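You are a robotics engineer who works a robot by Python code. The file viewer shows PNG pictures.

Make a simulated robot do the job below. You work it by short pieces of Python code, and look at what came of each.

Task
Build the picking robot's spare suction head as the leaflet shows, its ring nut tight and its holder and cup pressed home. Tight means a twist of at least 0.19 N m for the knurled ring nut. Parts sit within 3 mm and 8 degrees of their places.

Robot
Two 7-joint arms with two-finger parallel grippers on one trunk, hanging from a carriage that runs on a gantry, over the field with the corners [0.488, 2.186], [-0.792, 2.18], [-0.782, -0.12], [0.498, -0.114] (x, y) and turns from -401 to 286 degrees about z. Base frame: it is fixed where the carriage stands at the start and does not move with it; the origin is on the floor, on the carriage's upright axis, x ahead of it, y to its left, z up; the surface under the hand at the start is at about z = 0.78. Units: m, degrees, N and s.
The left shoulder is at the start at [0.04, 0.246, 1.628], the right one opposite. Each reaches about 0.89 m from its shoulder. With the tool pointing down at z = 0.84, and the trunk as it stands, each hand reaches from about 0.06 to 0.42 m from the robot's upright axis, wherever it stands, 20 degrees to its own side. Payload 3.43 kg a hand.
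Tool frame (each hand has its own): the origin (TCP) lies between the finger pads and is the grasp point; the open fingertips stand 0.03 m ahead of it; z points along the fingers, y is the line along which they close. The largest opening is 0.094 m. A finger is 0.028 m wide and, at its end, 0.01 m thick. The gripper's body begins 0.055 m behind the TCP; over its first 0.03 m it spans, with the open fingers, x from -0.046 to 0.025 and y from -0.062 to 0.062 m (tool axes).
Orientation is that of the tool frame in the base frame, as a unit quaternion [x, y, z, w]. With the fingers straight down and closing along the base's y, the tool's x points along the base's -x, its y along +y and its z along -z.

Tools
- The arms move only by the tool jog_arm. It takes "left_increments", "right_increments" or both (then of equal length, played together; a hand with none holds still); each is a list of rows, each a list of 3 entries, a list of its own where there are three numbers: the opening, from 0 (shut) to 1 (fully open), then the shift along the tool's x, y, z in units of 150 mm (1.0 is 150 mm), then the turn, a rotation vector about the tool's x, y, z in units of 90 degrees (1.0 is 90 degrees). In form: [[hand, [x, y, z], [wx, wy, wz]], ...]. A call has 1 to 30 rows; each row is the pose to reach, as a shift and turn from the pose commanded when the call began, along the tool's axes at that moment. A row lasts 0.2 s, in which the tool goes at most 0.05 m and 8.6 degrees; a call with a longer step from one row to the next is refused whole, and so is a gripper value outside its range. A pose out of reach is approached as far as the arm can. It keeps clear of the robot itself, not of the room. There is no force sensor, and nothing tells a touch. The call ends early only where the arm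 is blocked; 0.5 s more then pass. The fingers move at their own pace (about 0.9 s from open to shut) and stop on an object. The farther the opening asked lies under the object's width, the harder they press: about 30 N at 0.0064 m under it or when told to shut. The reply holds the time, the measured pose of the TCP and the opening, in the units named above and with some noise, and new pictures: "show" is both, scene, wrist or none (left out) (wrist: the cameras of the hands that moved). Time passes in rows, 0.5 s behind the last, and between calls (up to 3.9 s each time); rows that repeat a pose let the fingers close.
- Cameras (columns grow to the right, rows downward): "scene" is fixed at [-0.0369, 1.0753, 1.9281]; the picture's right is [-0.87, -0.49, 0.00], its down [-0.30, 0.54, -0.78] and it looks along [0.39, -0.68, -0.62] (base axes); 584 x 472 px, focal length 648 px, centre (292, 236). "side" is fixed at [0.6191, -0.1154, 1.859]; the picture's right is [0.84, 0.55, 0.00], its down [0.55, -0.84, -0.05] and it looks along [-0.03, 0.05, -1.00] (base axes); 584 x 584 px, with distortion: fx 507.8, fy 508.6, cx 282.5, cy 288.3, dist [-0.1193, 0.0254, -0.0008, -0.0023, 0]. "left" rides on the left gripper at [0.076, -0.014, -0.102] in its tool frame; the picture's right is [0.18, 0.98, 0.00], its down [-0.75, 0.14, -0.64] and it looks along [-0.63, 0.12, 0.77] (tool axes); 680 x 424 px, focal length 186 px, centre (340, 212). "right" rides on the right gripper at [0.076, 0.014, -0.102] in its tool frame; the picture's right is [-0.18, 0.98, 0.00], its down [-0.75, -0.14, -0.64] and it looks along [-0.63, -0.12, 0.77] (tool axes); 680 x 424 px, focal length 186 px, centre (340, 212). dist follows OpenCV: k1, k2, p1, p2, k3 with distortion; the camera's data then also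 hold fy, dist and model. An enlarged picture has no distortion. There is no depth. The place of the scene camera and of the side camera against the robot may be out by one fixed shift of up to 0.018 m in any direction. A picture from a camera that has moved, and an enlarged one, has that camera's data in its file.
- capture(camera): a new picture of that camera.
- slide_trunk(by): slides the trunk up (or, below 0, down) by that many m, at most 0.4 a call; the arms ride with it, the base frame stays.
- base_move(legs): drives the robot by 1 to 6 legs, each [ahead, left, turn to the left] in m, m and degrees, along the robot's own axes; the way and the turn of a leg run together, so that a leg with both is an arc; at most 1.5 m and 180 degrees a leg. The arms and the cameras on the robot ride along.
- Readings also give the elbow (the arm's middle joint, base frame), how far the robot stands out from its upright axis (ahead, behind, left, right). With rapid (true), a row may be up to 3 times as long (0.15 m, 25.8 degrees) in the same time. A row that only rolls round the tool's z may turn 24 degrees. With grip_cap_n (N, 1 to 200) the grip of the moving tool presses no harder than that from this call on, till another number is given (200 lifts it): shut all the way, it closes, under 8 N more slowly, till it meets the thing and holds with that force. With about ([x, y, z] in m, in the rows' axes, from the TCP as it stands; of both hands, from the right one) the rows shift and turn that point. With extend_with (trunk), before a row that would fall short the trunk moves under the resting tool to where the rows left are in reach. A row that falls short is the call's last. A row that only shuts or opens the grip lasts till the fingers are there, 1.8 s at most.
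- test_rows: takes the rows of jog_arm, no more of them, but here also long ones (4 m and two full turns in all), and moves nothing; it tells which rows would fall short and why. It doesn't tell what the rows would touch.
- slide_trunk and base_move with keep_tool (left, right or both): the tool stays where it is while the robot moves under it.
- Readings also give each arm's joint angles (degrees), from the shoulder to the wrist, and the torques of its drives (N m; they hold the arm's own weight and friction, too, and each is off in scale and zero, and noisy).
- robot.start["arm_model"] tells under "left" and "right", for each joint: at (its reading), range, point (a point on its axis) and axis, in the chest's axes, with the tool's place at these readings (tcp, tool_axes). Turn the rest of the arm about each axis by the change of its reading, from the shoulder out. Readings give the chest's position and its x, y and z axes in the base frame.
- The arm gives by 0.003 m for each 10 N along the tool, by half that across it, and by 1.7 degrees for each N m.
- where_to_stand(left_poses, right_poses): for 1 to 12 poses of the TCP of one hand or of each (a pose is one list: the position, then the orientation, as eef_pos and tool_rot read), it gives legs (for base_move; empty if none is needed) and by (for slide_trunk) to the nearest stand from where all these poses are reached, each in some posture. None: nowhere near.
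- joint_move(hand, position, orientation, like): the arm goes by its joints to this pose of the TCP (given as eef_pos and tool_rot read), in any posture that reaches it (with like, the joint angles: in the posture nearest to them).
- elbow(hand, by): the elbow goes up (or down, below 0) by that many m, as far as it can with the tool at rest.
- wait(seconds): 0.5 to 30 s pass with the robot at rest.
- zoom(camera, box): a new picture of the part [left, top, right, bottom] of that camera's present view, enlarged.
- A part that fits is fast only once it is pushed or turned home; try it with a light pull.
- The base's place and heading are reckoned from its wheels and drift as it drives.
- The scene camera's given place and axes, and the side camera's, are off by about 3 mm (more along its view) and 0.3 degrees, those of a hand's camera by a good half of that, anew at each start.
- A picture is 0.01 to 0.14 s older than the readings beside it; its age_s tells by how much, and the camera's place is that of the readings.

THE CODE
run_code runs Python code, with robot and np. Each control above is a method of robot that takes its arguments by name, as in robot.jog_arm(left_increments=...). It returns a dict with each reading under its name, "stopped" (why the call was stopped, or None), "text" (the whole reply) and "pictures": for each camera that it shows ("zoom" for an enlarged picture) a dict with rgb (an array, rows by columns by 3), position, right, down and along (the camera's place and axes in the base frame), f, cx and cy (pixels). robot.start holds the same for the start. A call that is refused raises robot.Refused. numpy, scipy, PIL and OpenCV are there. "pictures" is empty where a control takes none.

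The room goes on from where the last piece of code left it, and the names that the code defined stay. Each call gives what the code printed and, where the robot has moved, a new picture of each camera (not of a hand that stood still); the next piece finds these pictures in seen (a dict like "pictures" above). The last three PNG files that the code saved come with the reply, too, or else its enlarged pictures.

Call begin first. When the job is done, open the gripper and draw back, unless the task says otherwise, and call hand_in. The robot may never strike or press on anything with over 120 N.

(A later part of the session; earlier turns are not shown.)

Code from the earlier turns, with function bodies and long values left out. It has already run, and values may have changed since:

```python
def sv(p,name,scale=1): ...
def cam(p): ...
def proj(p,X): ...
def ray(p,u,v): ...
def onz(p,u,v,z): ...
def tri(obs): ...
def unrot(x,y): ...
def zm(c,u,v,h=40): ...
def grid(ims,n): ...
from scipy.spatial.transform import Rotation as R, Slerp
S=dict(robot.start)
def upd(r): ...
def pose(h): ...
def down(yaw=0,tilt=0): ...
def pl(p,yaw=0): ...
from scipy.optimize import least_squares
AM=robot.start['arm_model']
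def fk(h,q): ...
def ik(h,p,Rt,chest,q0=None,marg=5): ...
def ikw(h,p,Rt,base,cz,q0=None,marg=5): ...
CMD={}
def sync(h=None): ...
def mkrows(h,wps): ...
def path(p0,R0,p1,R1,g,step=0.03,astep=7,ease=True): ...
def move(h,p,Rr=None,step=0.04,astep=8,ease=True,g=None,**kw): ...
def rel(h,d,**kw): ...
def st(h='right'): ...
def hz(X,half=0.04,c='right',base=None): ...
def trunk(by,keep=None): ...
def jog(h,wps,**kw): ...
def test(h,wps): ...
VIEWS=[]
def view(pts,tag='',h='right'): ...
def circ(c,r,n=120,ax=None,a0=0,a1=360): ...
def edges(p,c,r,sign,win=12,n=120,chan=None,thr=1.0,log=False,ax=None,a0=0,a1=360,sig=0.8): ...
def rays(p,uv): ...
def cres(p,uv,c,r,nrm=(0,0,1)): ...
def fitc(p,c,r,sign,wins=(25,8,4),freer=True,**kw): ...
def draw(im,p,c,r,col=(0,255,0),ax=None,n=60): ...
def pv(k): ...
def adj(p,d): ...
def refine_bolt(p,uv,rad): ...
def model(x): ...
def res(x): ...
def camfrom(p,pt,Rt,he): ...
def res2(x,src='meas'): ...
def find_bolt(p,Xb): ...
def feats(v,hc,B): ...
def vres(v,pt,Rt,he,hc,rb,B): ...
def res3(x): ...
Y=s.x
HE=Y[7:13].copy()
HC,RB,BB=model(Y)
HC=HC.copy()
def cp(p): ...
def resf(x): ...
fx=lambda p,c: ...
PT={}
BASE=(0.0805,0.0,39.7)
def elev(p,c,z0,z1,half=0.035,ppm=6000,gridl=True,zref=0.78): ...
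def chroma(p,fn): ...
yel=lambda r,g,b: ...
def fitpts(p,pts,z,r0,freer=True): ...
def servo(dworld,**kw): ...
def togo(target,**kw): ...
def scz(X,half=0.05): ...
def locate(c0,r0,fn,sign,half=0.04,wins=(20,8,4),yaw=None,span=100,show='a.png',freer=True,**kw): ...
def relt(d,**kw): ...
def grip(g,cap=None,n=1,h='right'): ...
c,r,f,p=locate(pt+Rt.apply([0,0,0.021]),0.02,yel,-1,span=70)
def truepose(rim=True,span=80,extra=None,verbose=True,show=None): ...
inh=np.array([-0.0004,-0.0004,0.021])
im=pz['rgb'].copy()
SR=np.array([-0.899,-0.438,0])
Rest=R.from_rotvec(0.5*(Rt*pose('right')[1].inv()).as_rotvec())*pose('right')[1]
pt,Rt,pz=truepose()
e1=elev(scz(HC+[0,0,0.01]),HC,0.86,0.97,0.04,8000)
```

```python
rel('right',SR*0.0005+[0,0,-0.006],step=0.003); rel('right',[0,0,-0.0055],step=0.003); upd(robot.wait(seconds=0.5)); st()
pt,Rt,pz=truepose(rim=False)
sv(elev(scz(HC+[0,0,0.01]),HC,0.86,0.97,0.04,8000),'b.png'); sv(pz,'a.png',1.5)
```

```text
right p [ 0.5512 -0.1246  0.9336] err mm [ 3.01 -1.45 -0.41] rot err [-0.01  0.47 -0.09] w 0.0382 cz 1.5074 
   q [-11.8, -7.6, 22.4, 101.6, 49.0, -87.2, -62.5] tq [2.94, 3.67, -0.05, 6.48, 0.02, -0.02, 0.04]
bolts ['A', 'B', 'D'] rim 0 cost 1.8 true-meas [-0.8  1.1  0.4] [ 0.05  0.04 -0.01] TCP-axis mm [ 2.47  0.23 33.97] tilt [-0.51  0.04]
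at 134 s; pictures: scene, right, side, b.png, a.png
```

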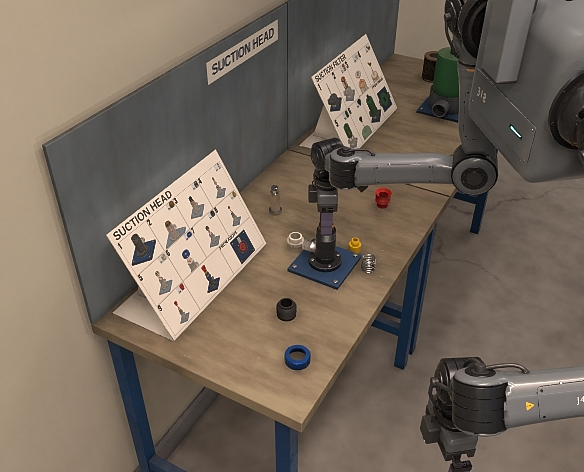

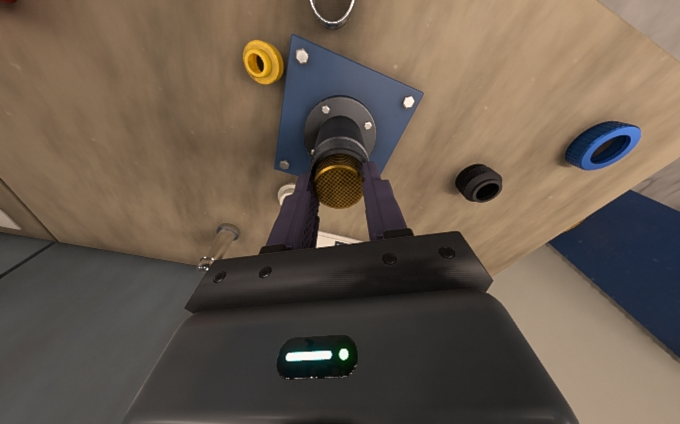

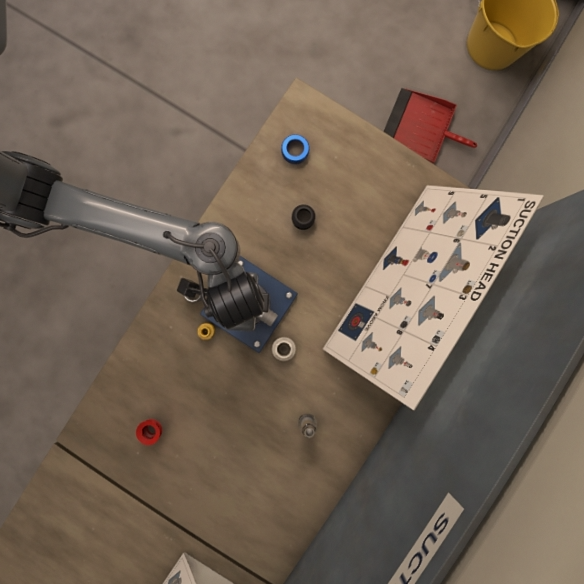

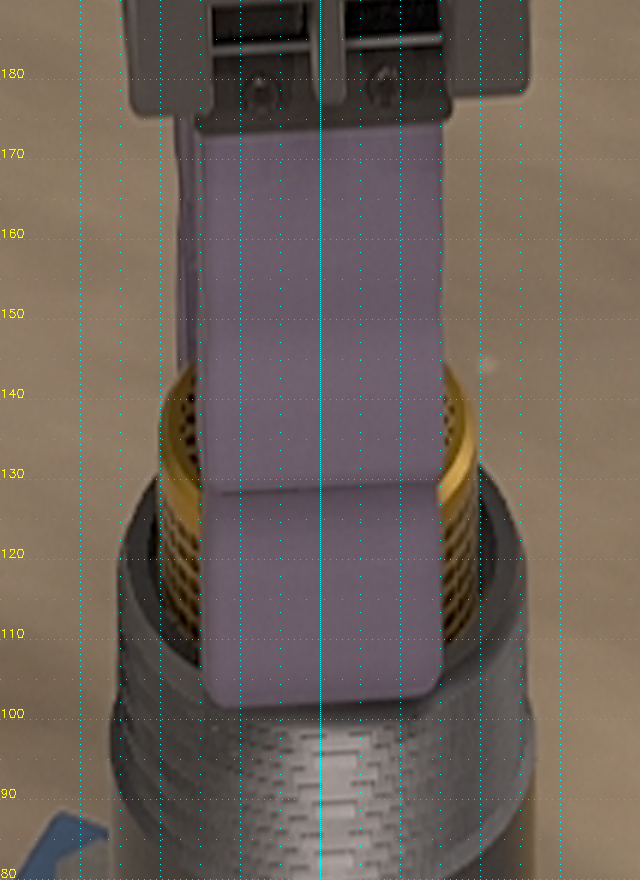

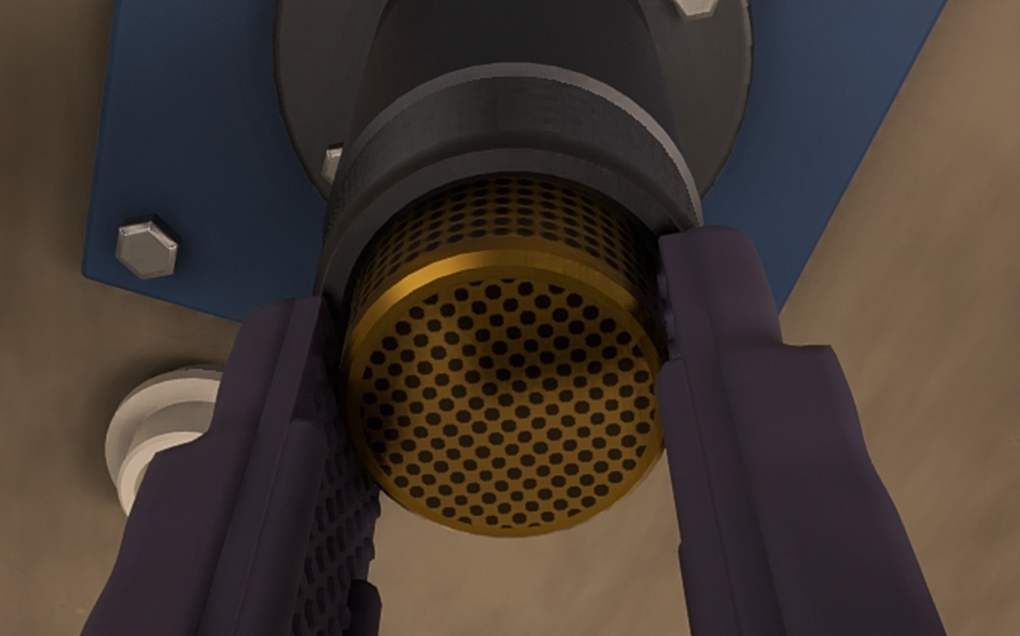

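```python
grip(0.52); upd(robot.wait(seconds=1.0))
rel('right',[0,0,0.04],g=0.7,step=0.015)
def peek(z=1.0,yaw=30):
    Rt=down(yaw); move('right',np.r_[HC[:2]-Rt.apply([0.070,0.014,0])[:2],z],Rt); upd(robot.wait(seconds=0.5))
    pt,Rt,pz=truepose(span=180); return pz
pz=peek(0.99)
sv(pz,'a.png',1.5)
```

```text
bolts ['C', 'D'] rim 32 cost 7.5 true-meas [ 1.   0.7 -1.1] [-0.02  0.17 -0.02] TCP-axis mm [71.73 22.86 88.35] tilt [-0.56  0.11]
at 139 s; pictures: scene, right, side, a.png
```

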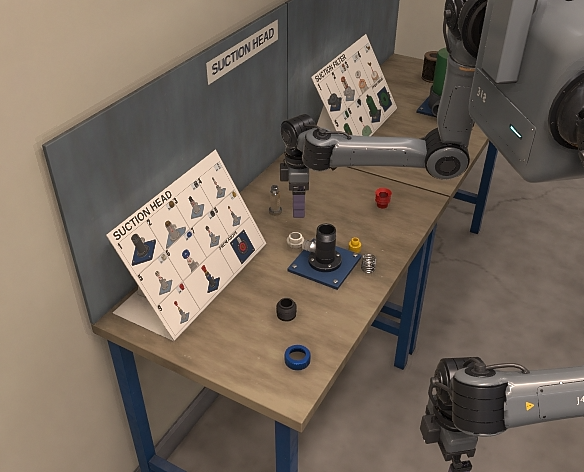

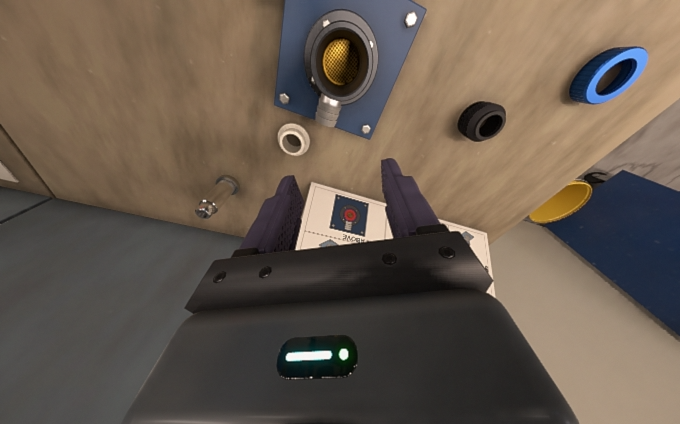

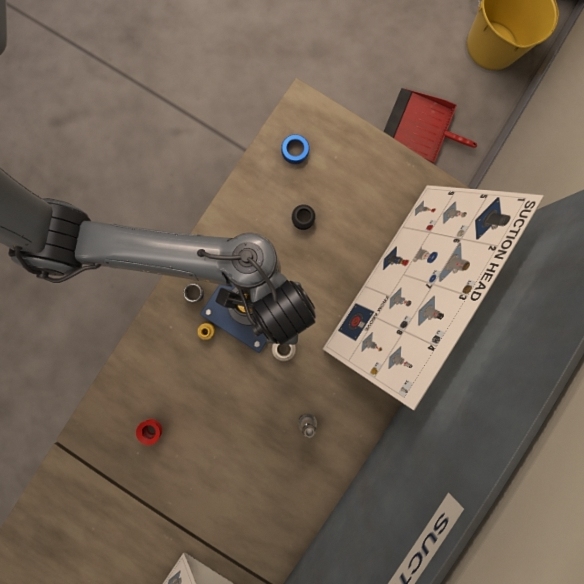

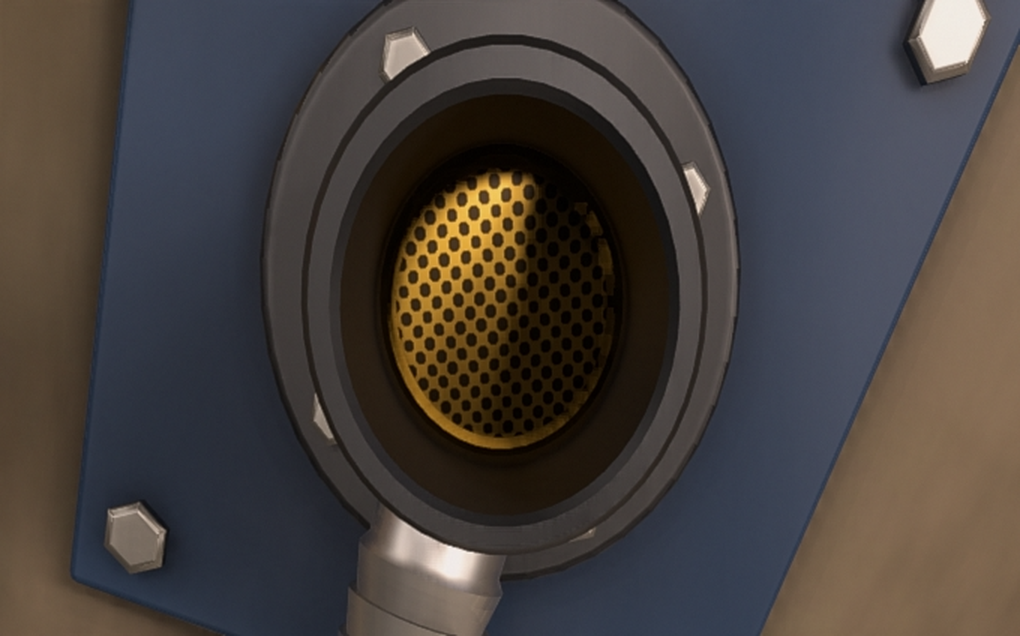

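```python
def zfit(p,pts,r,z0=0.84):
    pts=np.array(pts,float)
    s=least_squares(lambda x:cres(p,pts,[HC[0],HC[1],x[0]],r)*1000,[z0],x_scale=1e-3); return s.x[0],s.fun.round(2)
def vcam(i,j):
    d=Y[13+6*i:19+6*i];pm,Rm=VIEWS[i]['meas']; return camfrom(VIEWS[i]['z'][j],pm+d[:3],R.from_rotvec(d[3:])*Rm,HE)
print('floor',zfit(vcam(5,0),[(300,160),(390,267),(320,228),(435,252)],RB),zfit(vcam(2,0),[(390,202),(340,186),(440,186)],RB))
print('filter top',zfit(pz,np.array([(391,320),(500,449),(430,415),(615,290),(570,420)])/1.5,0.0186))
print('bore at filter',zfit(pz,np.array([(379,310),(627,300),(500,143),(500,461)])/1.5,RB))
```

```text
floor (np.float64(0.8191573107489267), array([-0.39,  0.01,  0.17,  0.3 ])) (np.float64(0.8183060284480577), array([ 0.03,  0.03, -0.07]))
filter top (np.float64(0.8428170428046223), array([-0.13,  0.3 ,  0.22, -0.49,  0.06]))
bore at filter (np.float64(0.8320089847081839), array([ 0.03, -0.11, -0.61,  0.55]))
at 139 s; pictures: none, as the robot has not moved
```

```python
Sp=PT['spring'].copy()
move('right',[Sp[0],Sp[1],0.99],down(30)); togo([Sp[0],Sp[1],0.865],step=0.025); upd(robot.wait(seconds=0.5)); st()
p=cp(hz(Sp-[0,0,0.015],0.04)); im=p['rgb'].copy(); draw(im,p,Sp,0.019); draw(im,p,[Sp[0],Sp[1],0.781],0.019,(255,0,0)); sv(im,'a.png',1.5)
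sv(elev(scz(Sp),Sp,0.76,0.87,0.04,8000),'b.png')
```

```text
Traceback (most recent call last):
  File "code35", line 13, in togo
    return rel('right',np.asarray(target)-pose('right')[0],**kw)
  File "code9", line 31, in rel
    def rel(h,d,**kw): return move(h,CMD[h][0]+np.array(d,float),**kw)
                              ~~~~^^^^^^^^^^^^^^^^^^^^^^^^^^^^^^^^^^^^
  File "code9", line 30, in move
    return jog(h,path(*CMD[h],p,Rr,GRIP[h] if g is None else g,step,astep,ease),**kw)
  File "code17", line 9, in jog
    sync(h); raise RuntimeError(str((r.get('stopped'),short)))
             ^^^^^^^^^^^^^^^^^^^^^^^^^^^^^^^^^^^^^^^^^^^^^^^^^
RuntimeError: (None, [('right hand out of reach, approached as far as the arm can', "row 3 (row 3: the arm would meet the robot's body; short by 0.021 m and 0.0 degrees)")])
at 142 s; pictures: scene, right, side
```

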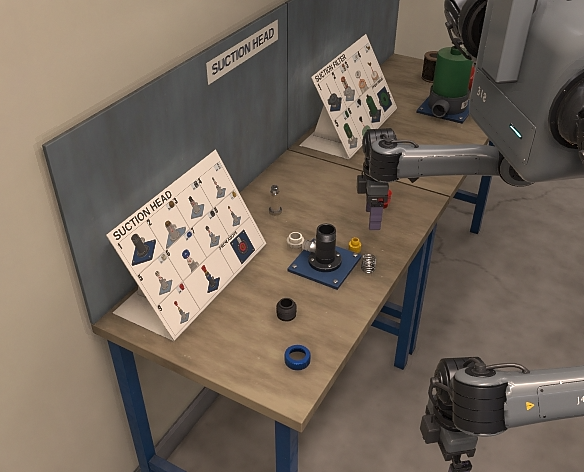

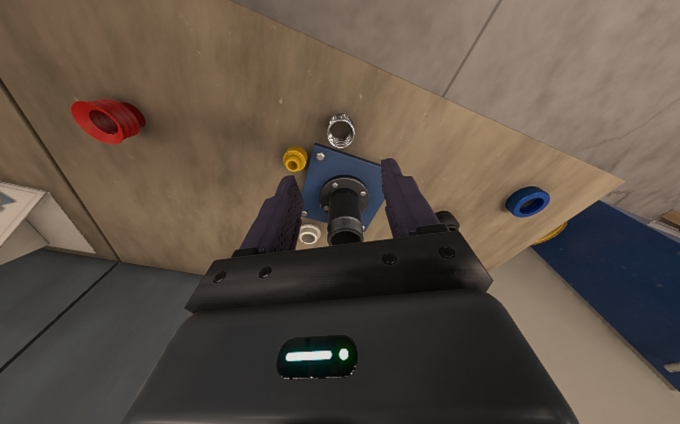

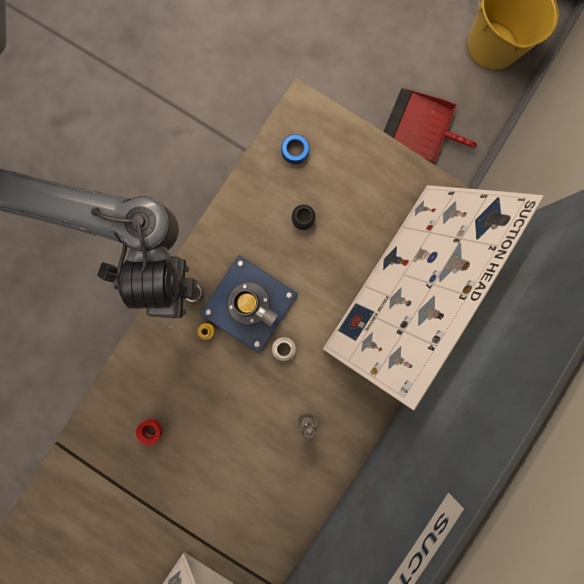

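```python
st(); print(S['right_elbow'])
print(test('right',[(0.7,np.array([Sp[0],Sp[1],0.83]),down(30))]))
q,e,el=ikw('right',[Sp[0],Sp[1],0.95],down(30),BASE,1.507,q0=[-25,10,10,115,0,-80,0]); print(q.round(0),e,el)
```

```text
right p [ 0.4403 -0.17    0.9707] err mm [0. 0. 0.] rot err [0. 0. 0.] w 0.0663 cz 1.5075 
   q [-28.0, -11.3, 17.0, 119.2, 75.0, -88.7, -85.3] tq [-0.64, 1.47, -0.05, 6.3, 0.05, 0.14, 0.11]
[0.1304, -0.2013, 1.1995]
right hand would fall short: row 1 (row 1: the arm would meet the robot's body; short by 0.14 m and 0.0 degrees; another posture of the arm reaches the last pose; with extend_with the robot looks for a place from which the rows are in reach)
[-27. -18.  46. 117. -61. -81.  22.] 0.0025442121133258224 [ 0.11582414 -0.1823434   1.20351554]
at 142 s; pictures: scene, side
```

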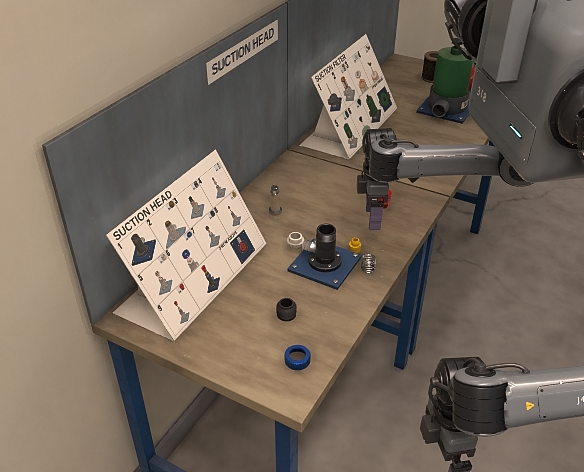

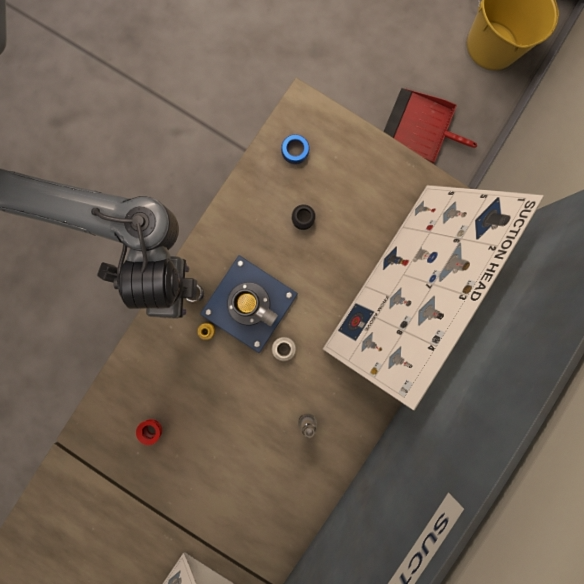

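```python
def ikp(h,p,Rt,cz,q2,q0):
    Rb=R.from_euler('z',BASE[2],degrees=True); pp=Rb.inv().apply(np.array(p)-[BASE[0],BASE[1],cz]); Rt=Rb.inv()*Rt
    m=AM[h];lo=np.array(m['range'])[:,0]+3;hi=np.array(m['range'])[:,1]-3
    def f(q):
        x,Rm,_=fk(h,q); return np.r_[(x-pp)*1000,R.from_matrix(Rm@Rt.as_matrix().T).as_rotvec()*300,(q[4]-q2)*0.05]
    s=least_squares(f,np.clip(q0,lo+1,hi-1),bounds=(lo,hi)); return s.x,np.linalg.norm(s.fun[:6])
for cz in (1.507,1.56):
  for z in (0.83,0.90,0.97):
    for q5 in (-30,0,30,55):
        q,e=ikp('right',[Sp[0],Sp[1],z],down(30),cz,q5,[-25,0,20,110,q5,-80,-30]); print(cz,z,q.round(0),round(e,1))
```

```text
1.507 0.83 [-34.   7.  16.  94. -30. -59.  26.] 0.0
1.507 0.83 [-24. -20.  37.  96.  -0. -65. -32.] 0.0
1.507 0.83 [-23. -20.  38.  96.   1. -65. -33.] 0.1
1.507 0.83 [-23. -20.  38.  96.   1. -65. -33.] 0.1
1.507 0.9 [-33. -13.  33. 110. -30. -74.   4.] 0.0
1.507 0.9 [-30. -20.  35. 110. -10. -75. -21.] 0.0
1.507 0.9 [-30. -20.  35. 110.  -9. -75. -21.] 0.2
1.507 0.9 [-30. -20.  35. 110.  -9. -75. -21.] 0.3
1.507 0.97 [-31. -20.  25. 123.  34. -85. -56.] 0.6
1.507 0.97 [-31. -20.  25. 123.  35. -85. -56.] 0.3
1.507 0.97 [-31. -20.  25. 123.  36. -85. -57.] 0.1
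1.507 0.97 [-30. -17.  21. 121.  55. -86. -72.] 0.0
1.56 0.83 [-26.  32. -15.  81. -28. -42.  58.] 0.0
1.56 0.83 [-20. -17.  39.  83.  -0. -57. -32.] 0.0
1.56 0.83 [-16. -20.  44.  83.   5. -57. -41.] 0.0
1.56 0.83 [-16. -20.  44.  83.   5. -57. -41.] 0.1
1.56 0.9 [-34.   1.  22.  98. -30. -63.  19.] 0.0
1.56 0.9 [-25. -20.  37. 100.  -1. -68. -31.] 0.0
1.56 0.9 [-25. -20.  37. 100.  -1. -68. -31.] 0.1
1.56 0.9 [-25. -20.  36. 100.  -1. -68. -31.] 0.1
1.56 0.97 [-32. -16.  36. 113. -30. -77.   0.] 0.0
1.56 0.97 [-31. -20.  36. 114. -16. -77. -15.] 0.1
1.56 0.97 [-31. -20.  36. 114. -16. -77. -15.] 0.3
1.56 0.97 [-31. -20.  36. 114. -15. -77. -16.] 0.4
at 142 s; pictures: none, as the robot has not moved
```

```python
trunk(0.10)
def jmove(p,Rr,q5=-35,h='right'):
    q,e=ikp(h,p,Rr,S['chest position'][2],q5,[-15,10,20,95,q5,-65,0]); print('like',q.round(0),round(e,2))
    r=upd(robot.joint_move(hand=h,position=[float(x) for x in p],orientation=[float(x) for x in Rr.as_quat()],like=[float(x) for x in q]))
    if r.get('stopped'): sync(h); raise RuntimeError(r['stopped'])
    CMD[h]=(np.array(p,float),Rr); st(h)
jmove([Sp[0],Sp[1],1.01],down(30),-40)
print(test('right',[(0.7,np.array([Sp[0],Sp[1],0.83]),down(30))]))
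```

```text
like [-33. -10.  34. 111. -40. -74.  15.] 0.0
right p [ 0.438  -0.1685  1.0098] err mm [-0.97  0.61 -0.2 ] rot err [ 0.25 -0.05  0.13] w 0.0663 cz 1.6067 
   q [-32.9, -11.3, 34.7, 110.9, -39.8, -73.9, 13.5] tq [-1.43, 1.65, 1.12, 6.17, 0.01, -0.13, -0.02]
every row is in reach
at 147 s; pictures: scene, right, left, side
```

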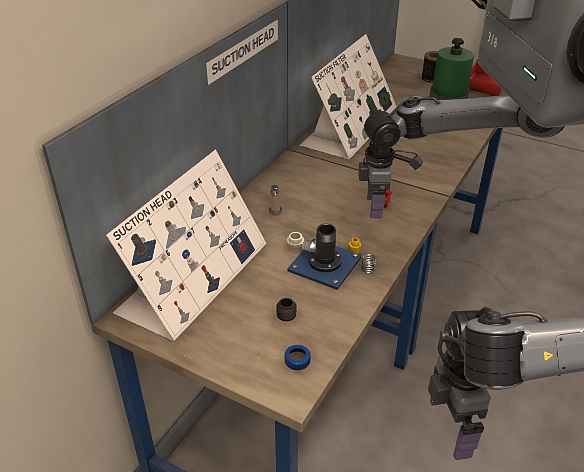

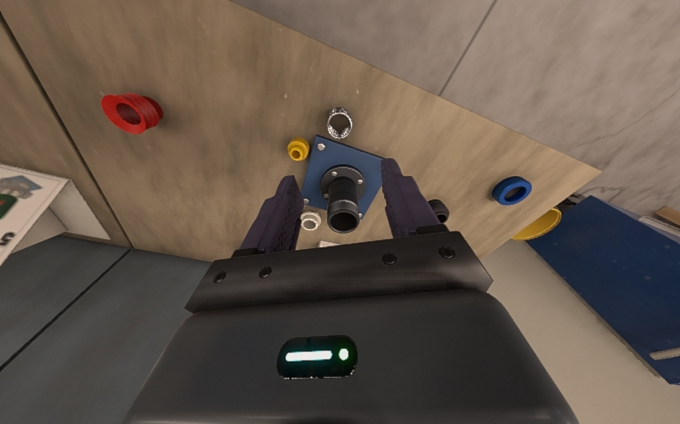

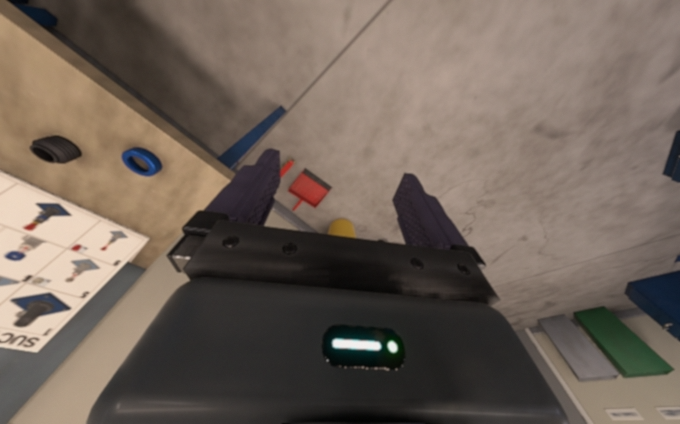

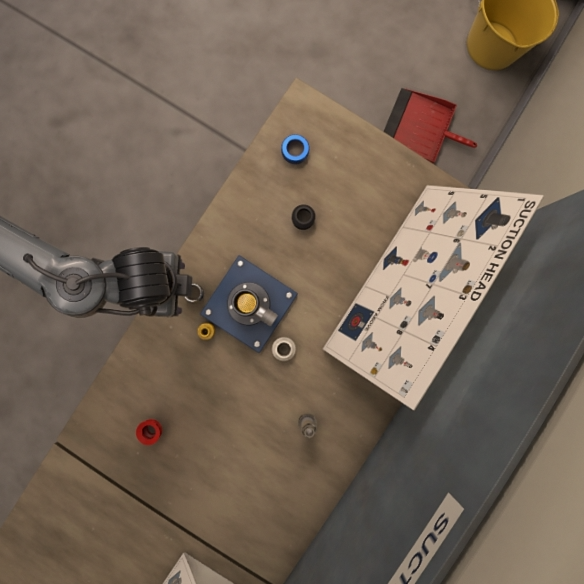

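```python
move('right',[Sp[0],Sp[1],0.865],step=0.025); upd(robot.wait(seconds=0.5)); st()
p=cp(hz(Sp-[0,0,0.015],0.04)); im=p['rgb'].copy(); draw(im,p,Sp,0.019); draw(im,p,[Sp[0],Sp[1],0.781],0.019,(255,0,0)); sv(im,'a.png',1.5)
sv(elev(scz(Sp),Sp,0.76,0.87,0.04,8000),'b.png')
```

```text
right p [ 0.4379 -0.1691  0.8641] err mm [-1.07  0.01 -0.9 ] rot err [ 0.14 -0.08  0.02] w 0.0663 cz 1.6067 
   q [-27.4, 2.9, 17.6, 79.0, -17.4, -52.0, 9.1] tq [-1.14, 4.2, 1.07, 5.04, 0.0, -0.04, 0.03]
at 150 s; pictures: scene, right, side, a.png, b.png
```

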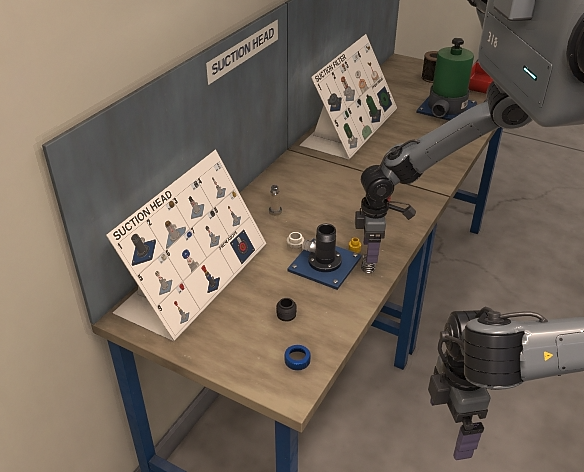

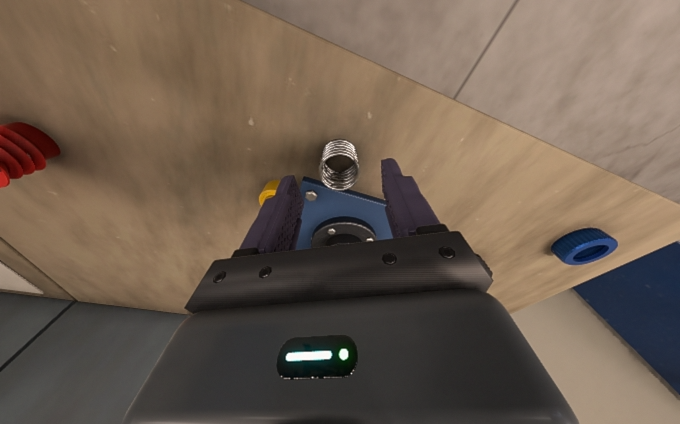

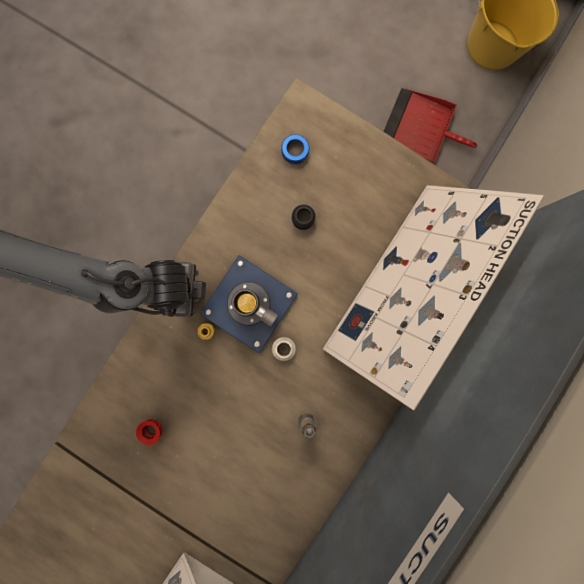

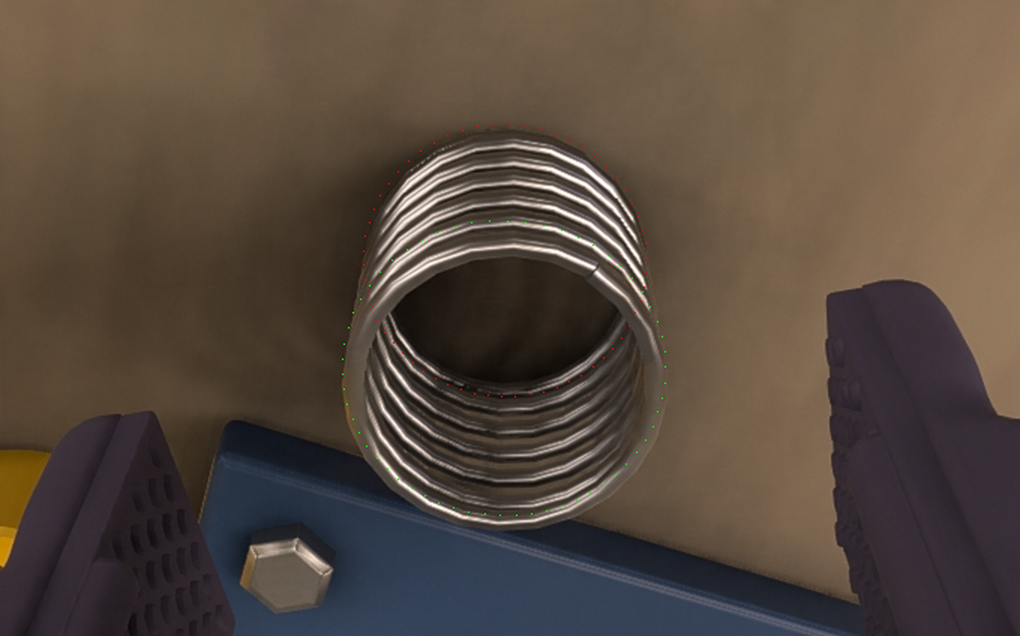

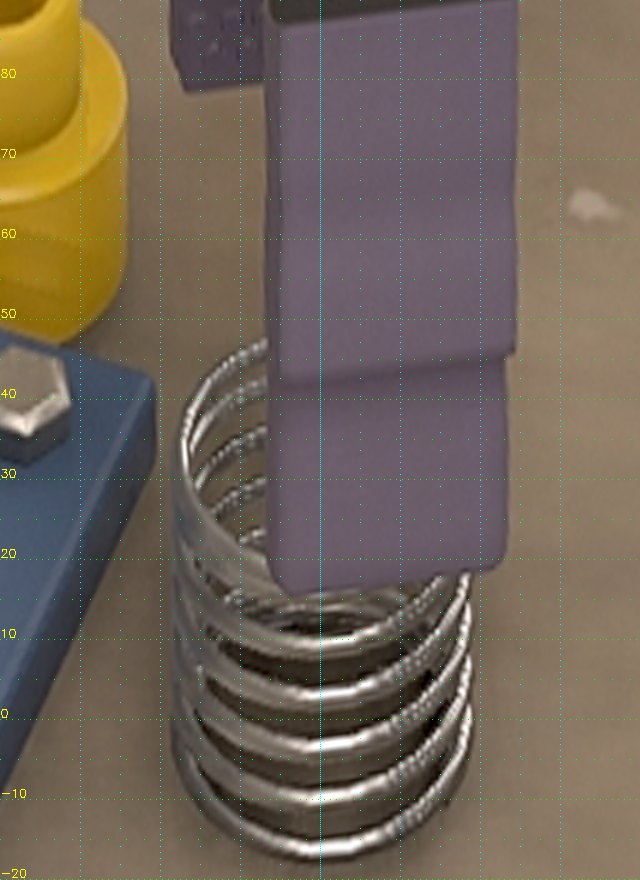

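```python
c,r=fitpts(p,np.array([(345,385),(664,380),(505,238),(505,529)])/1.5,0.8135,0.019);print(c,r)
togo([c[0],c[1],0.8305],step=0.012); upd(robot.wait(seconds=0.5)); st()
p=cp(hz(Sp,0.04)); im=p['rgb'].copy(); pt,Rt=pose('right'); draw(im,p,[pt[0],pt[1],0.8135],0.019); sv(im,'a.png',1.5)
```

```text
[ 0.44023345 -0.16859864  0.8135    ] 0.018818366080134857
right p [ 0.4421 -0.1675  0.83  ] err mm [ 0.79  1.11 -1.4 ] rot err [0.11 0.03 0.16] w 0.0663 cz 1.6067 
   q [-22.9, 4.3, 15.7, 68.9, -14.7, -46.7, 7.6] tq [-0.74, 5.33, 1.03, 4.77, 0.0, 0.03, 0.02]
at 152 s; pictures: scene, right, side, a.png
```

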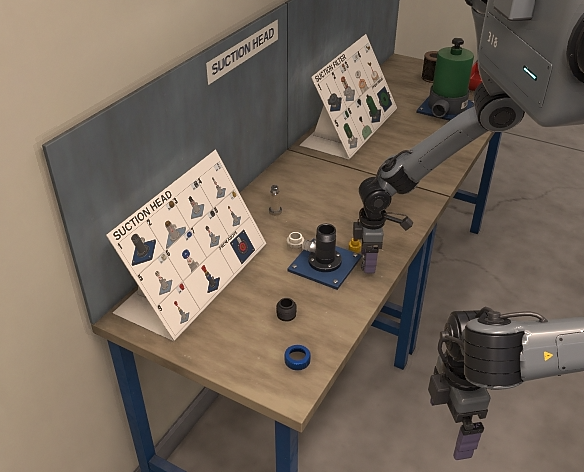

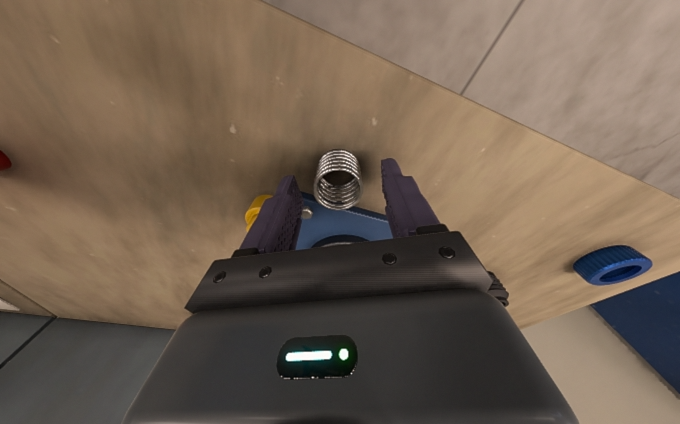

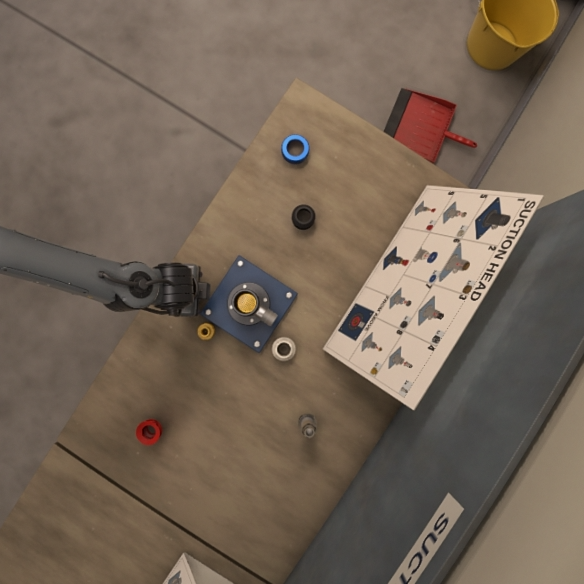

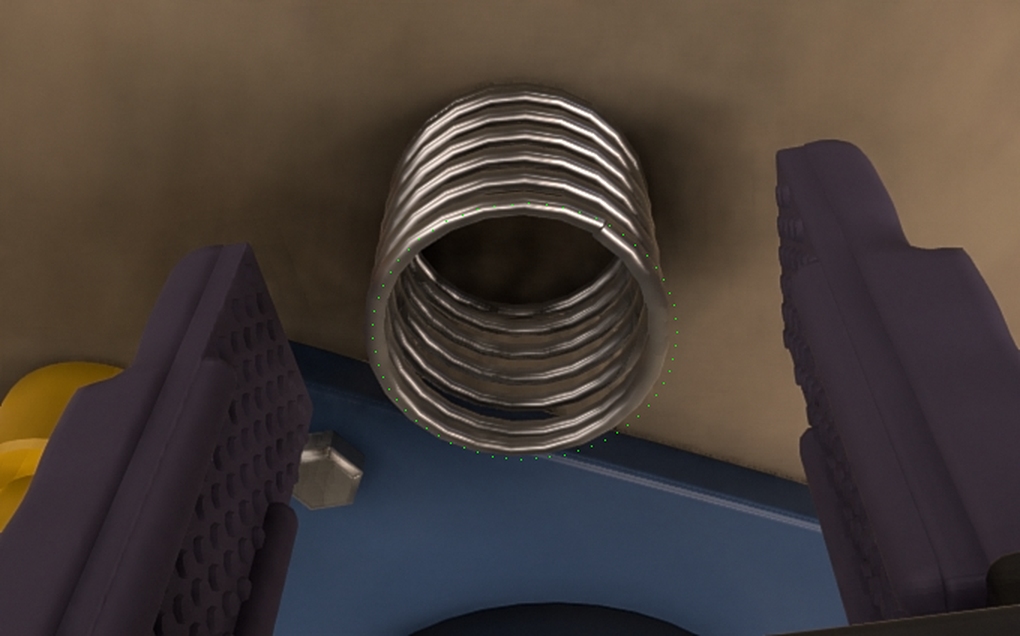

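```python
relt([0.0008,-0.0006,0])
print(grip(0,9)); upd(robot.wait(seconds=0.7)); st()
rel('right',[0,0,0.03],step=0.01); st()
assert 0.03<S['right_grip_width']<0.04
move('right',[CMD['right'][0][0],CMD['right'][0][1],0.99],step=0.03); move('right',[HC[0],HC[1],0.99],step=0.03)
togo([HC[0],HC[1],0.961],step=0.012); upd(robot.wait(seconds=0.5)); st()
pt,Rt,pz=truepose()
im=pz['rgb'].copy(); draw(im,pz,HC,RB); draw(im,pz,pt+Rt.apply([0,0,0.0165]),0.019,(255,0,0));draw(im,pz,pt+Rt.apply([0,0,0.049]),0.019,(255,0,0)); sv(im,'a.png',1.5)
sv(elev(scz(HC+[0,0,0.01]),HC,0.86,0.97,0.04,8000),'b.png')
```

```text
0.0364
right p [ 0.4409 -0.1693  0.83  ] err mm [-0.02  0.23 -1.4 ] rot err [ 0.28 -0.16  0.02] w 0.0364 cz 1.6067 
   q [-23.0, 4.3, 15.9, 68.9, -14.8, -46.5, 7.6] tq [-0.62, 5.37, 1.01, 4.56, 0.02, 0.03, 0.02]
right p [ 0.4409 -0.1695  0.862 ] err mm [-0.02  0.03  0.6 ] rot err [ 0.28 -0.16  0.02] w 0.0364 cz 1.6067 
   q [-26.8, 3.2, 17.6, 77.9, -17.4, -51.5, 9.2] tq [-0.87, 4.85, 1.26, 4.71, -0.04, 0.0, 0.02]
right p [ 0.5464 -0.123   0.9601] err mm [-1.05 -1.24 -2.  ] rot err [ 0.28 -0.16  0.02] w 0.0364 cz 1.6067 
   q [-16.5, 1.6, 27.3, 89.4, -31.7, -72.8, 14.4] tq [2.06, 5.86, 0.95, 6.26, -0.01, 0.0, 0.03]
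bolts ['A', 'B', 'D'] rim 45 cost 7.3 true-meas [-0.2  0.2  0.1] [-0.18  0.11  0.06] TCP-axis mm [-1.7   0.99 60.19] tilt [0.05 0.1 ]
at 162 s; pictures: scene, right, side, a.png, b.png
```

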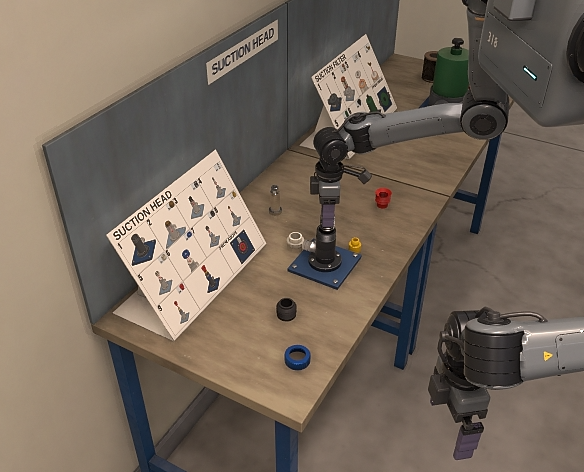

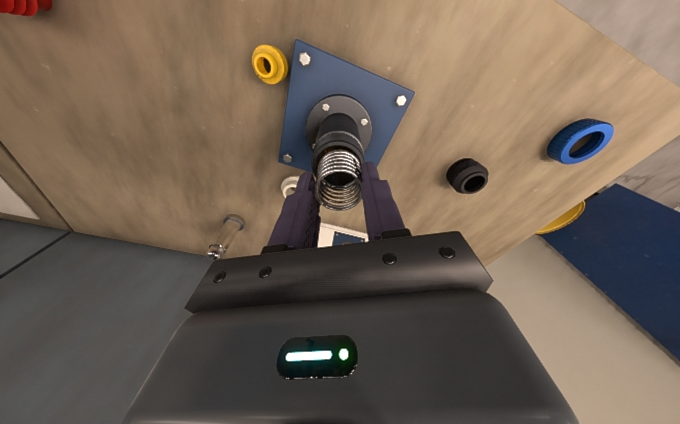

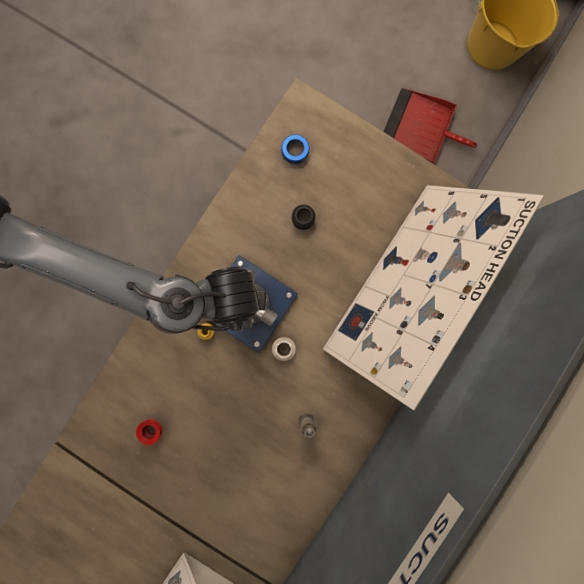

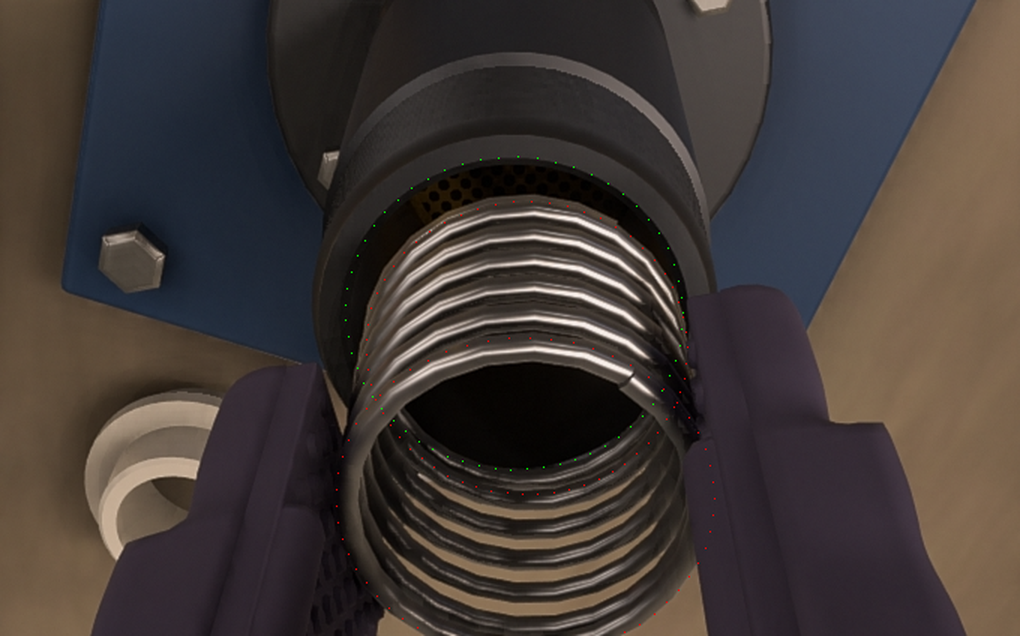

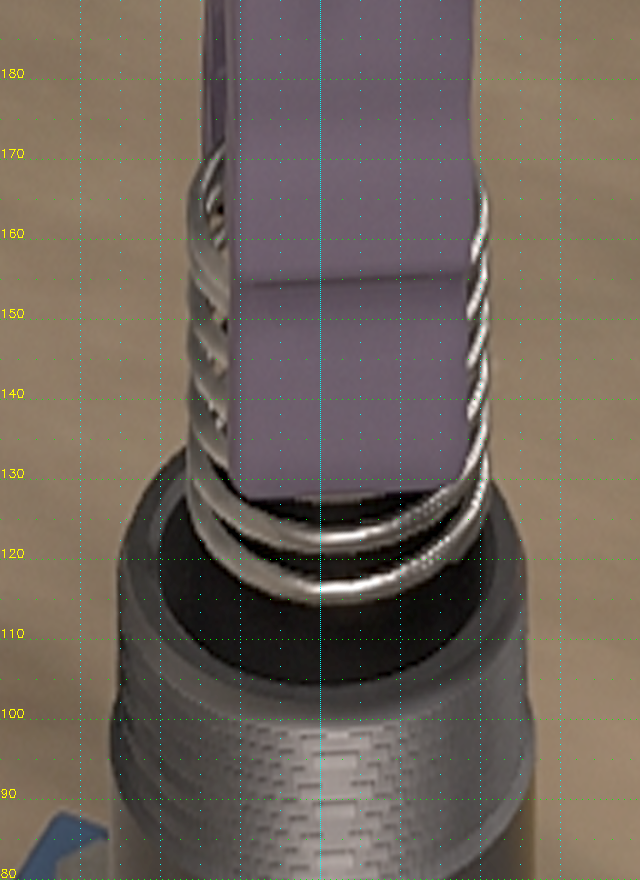

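```python
rel('right',[0.0024,-0.0005,-0.004],step=0.003); upd(robot.wait(seconds=0.5))
pt,Rt,pz=truepose(); e1=elev(scz(HC+[0,0,0.01]),HC,0.86,0.97,0.04,8000)
assert np.linalg.norm((pt-HC)[:2])<0.002
rel('right',[0,0,0.934-pt[2]],step=0.005); upd(robot.wait(seconds=0.5)); st()
pt,Rt,pz=truepose(rim=False); sv(pz,'a.png',1.5)
sv(grid([e1,elev(scz(HC+[0,0,0.01]),HC,0.86,0.97,0.04,8000)],2),'b.png')
```

```text
bolts ['A', 'B', 'D'] rim 47 cost 8.4 true-meas [ 0. -0.  0.] [-0.21  0.07  0.02] TCP-axis mm [ 2.17  1.47 56.97] tilt [0.09 0.07]
Traceback (most recent call last):
  File "code51", line 3, in <module>
    assert np.linalg.norm((pt-HC)[:2])<0.002
           ^^^^^^^^^^^^^^^^^^^^^^^^^^^^^^^^^
AssertionError
at 164 s; pictures: scene, right, side, 315_zoom.png, 316_zoom.png, 317_zoom.png
```

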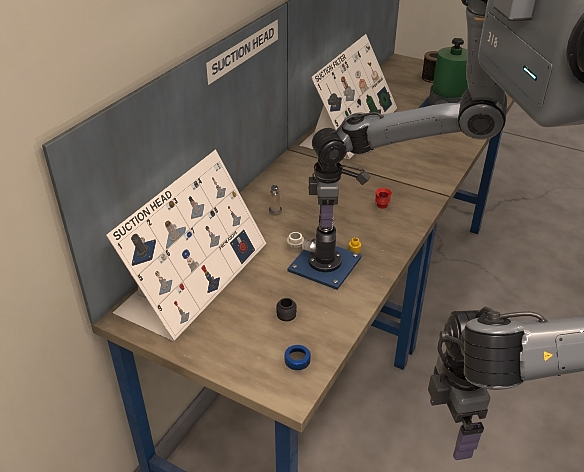

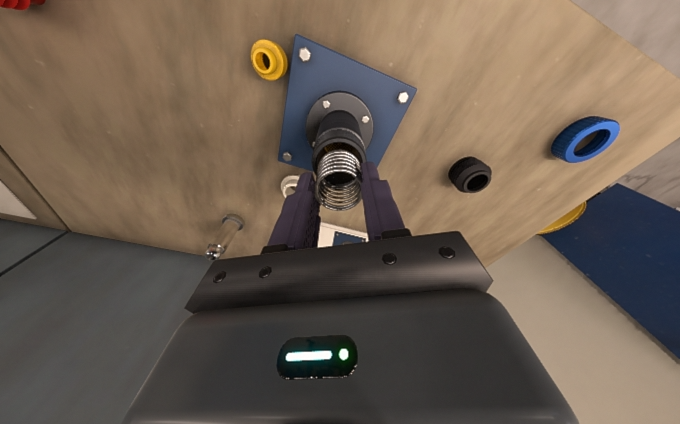

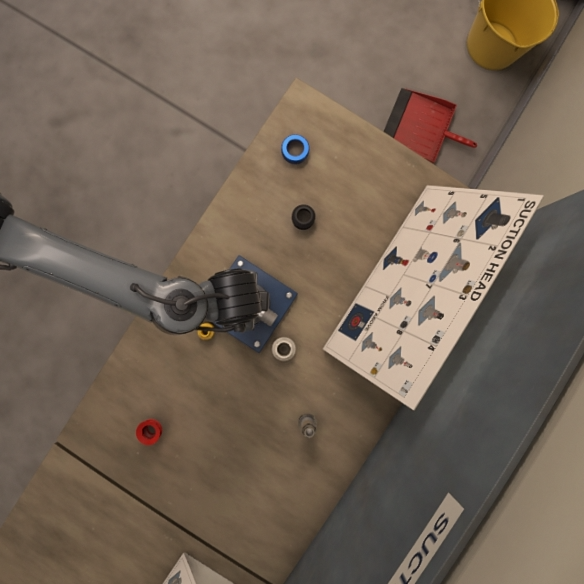

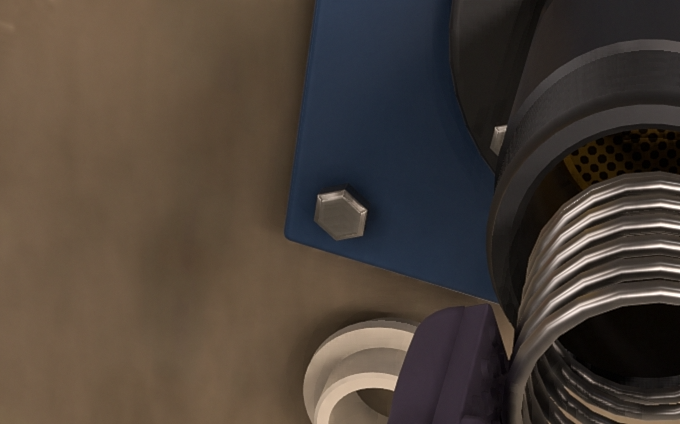

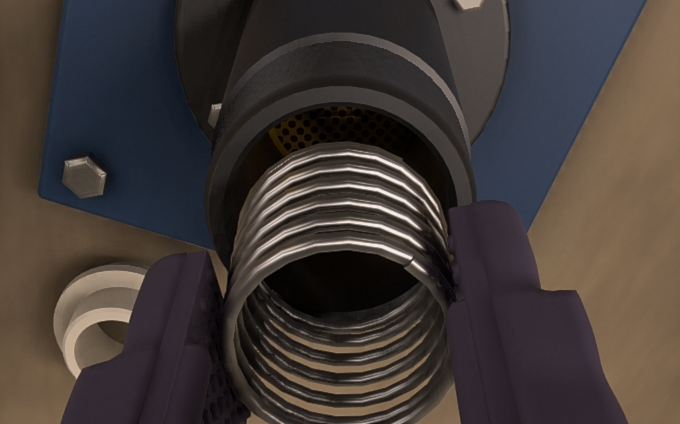

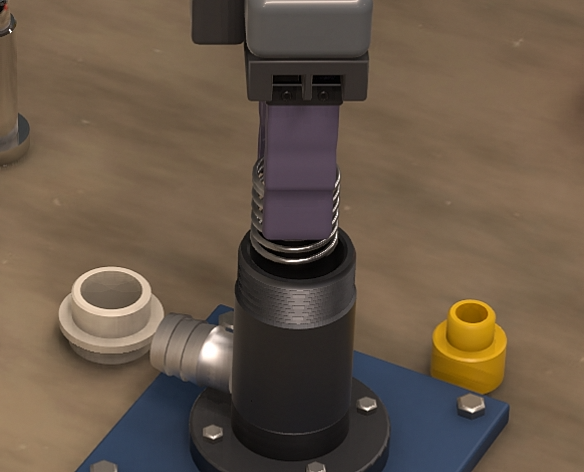

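```python
st(); sv(e1,'b.png')
```

```text
right p [ 0.5501 -0.1223  0.957 ] err mm [ 0.25 -0.04 -1.1 ] rot err [ 0.28 -0.16  0.02] w 0.0364 cz 1.6067 
   q [-15.9, 2.1, 27.0, 88.2, -31.3, -72.3, 14.3] tq [1.92, 6.5, 1.02, 6.34, 0.02, 0.01, 0.04]
at 164 s; pictures: b.png
```

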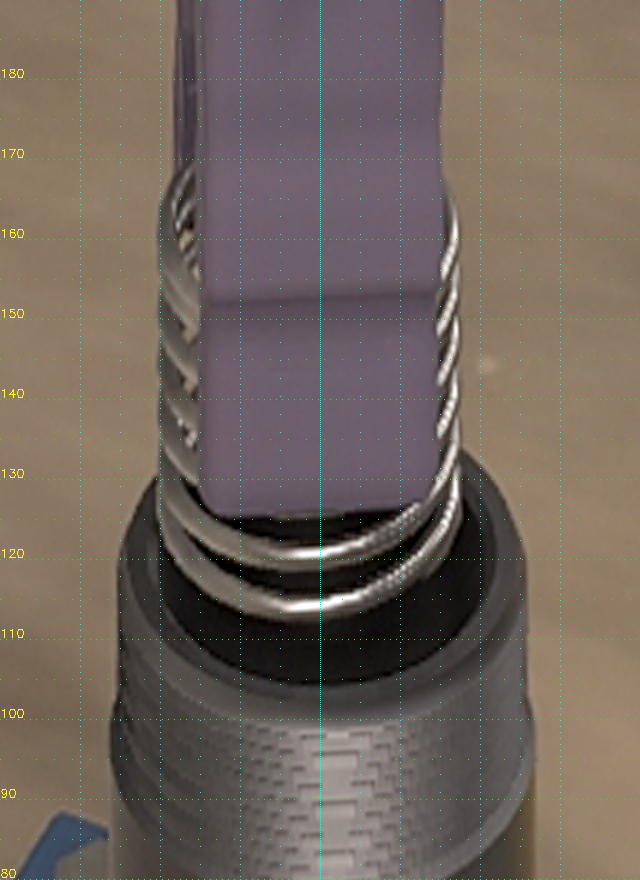

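```python
LOG=[]
def fine(d,step=0.003,**kw):
    rel('right',d,step=step); upd(robot.wait(seconds=0.5)); o=truepose(**kw)
    LOG.append((np.array(d),o[0]-CMD['right'][0])); print('   true-cmd',((o[0]-CMD['right'][0])*1000).round(2)); return o
pt,Rt,pz=fine(SR*0.0011+[0,0,-0.002])
pt,Rt,pz=fine([0,0,-0.002])
sv(elev(scz(HC+[0,0,0.01]),HC,0.86,0.97,0.04,8000),'b.png')
```

```text
bolts ['A', 'B', 'D'] rim 39 cost 6.7 true-meas [ 0.   0.9 -1.2] [-0.25  0.01  0.03] TCP-axis mm [ 1.71  1.6  55.44] tilt [0.15 0.03]
   true-cmd [ 0.77  0.56 -0.6 ]
bolts ['A', 'B', 'D'] rim 46 cost 5.6 true-meas [-0.7  0.5 -0.4] [-0.05  0.02  0.03] TCP-axis mm [ 1.56  2.14 53.08] tilt [0.06 0.09]
   true-cmd [ 0.63  1.1  -0.96]
at 166 s; pictures: scene, right, side, b.png
```

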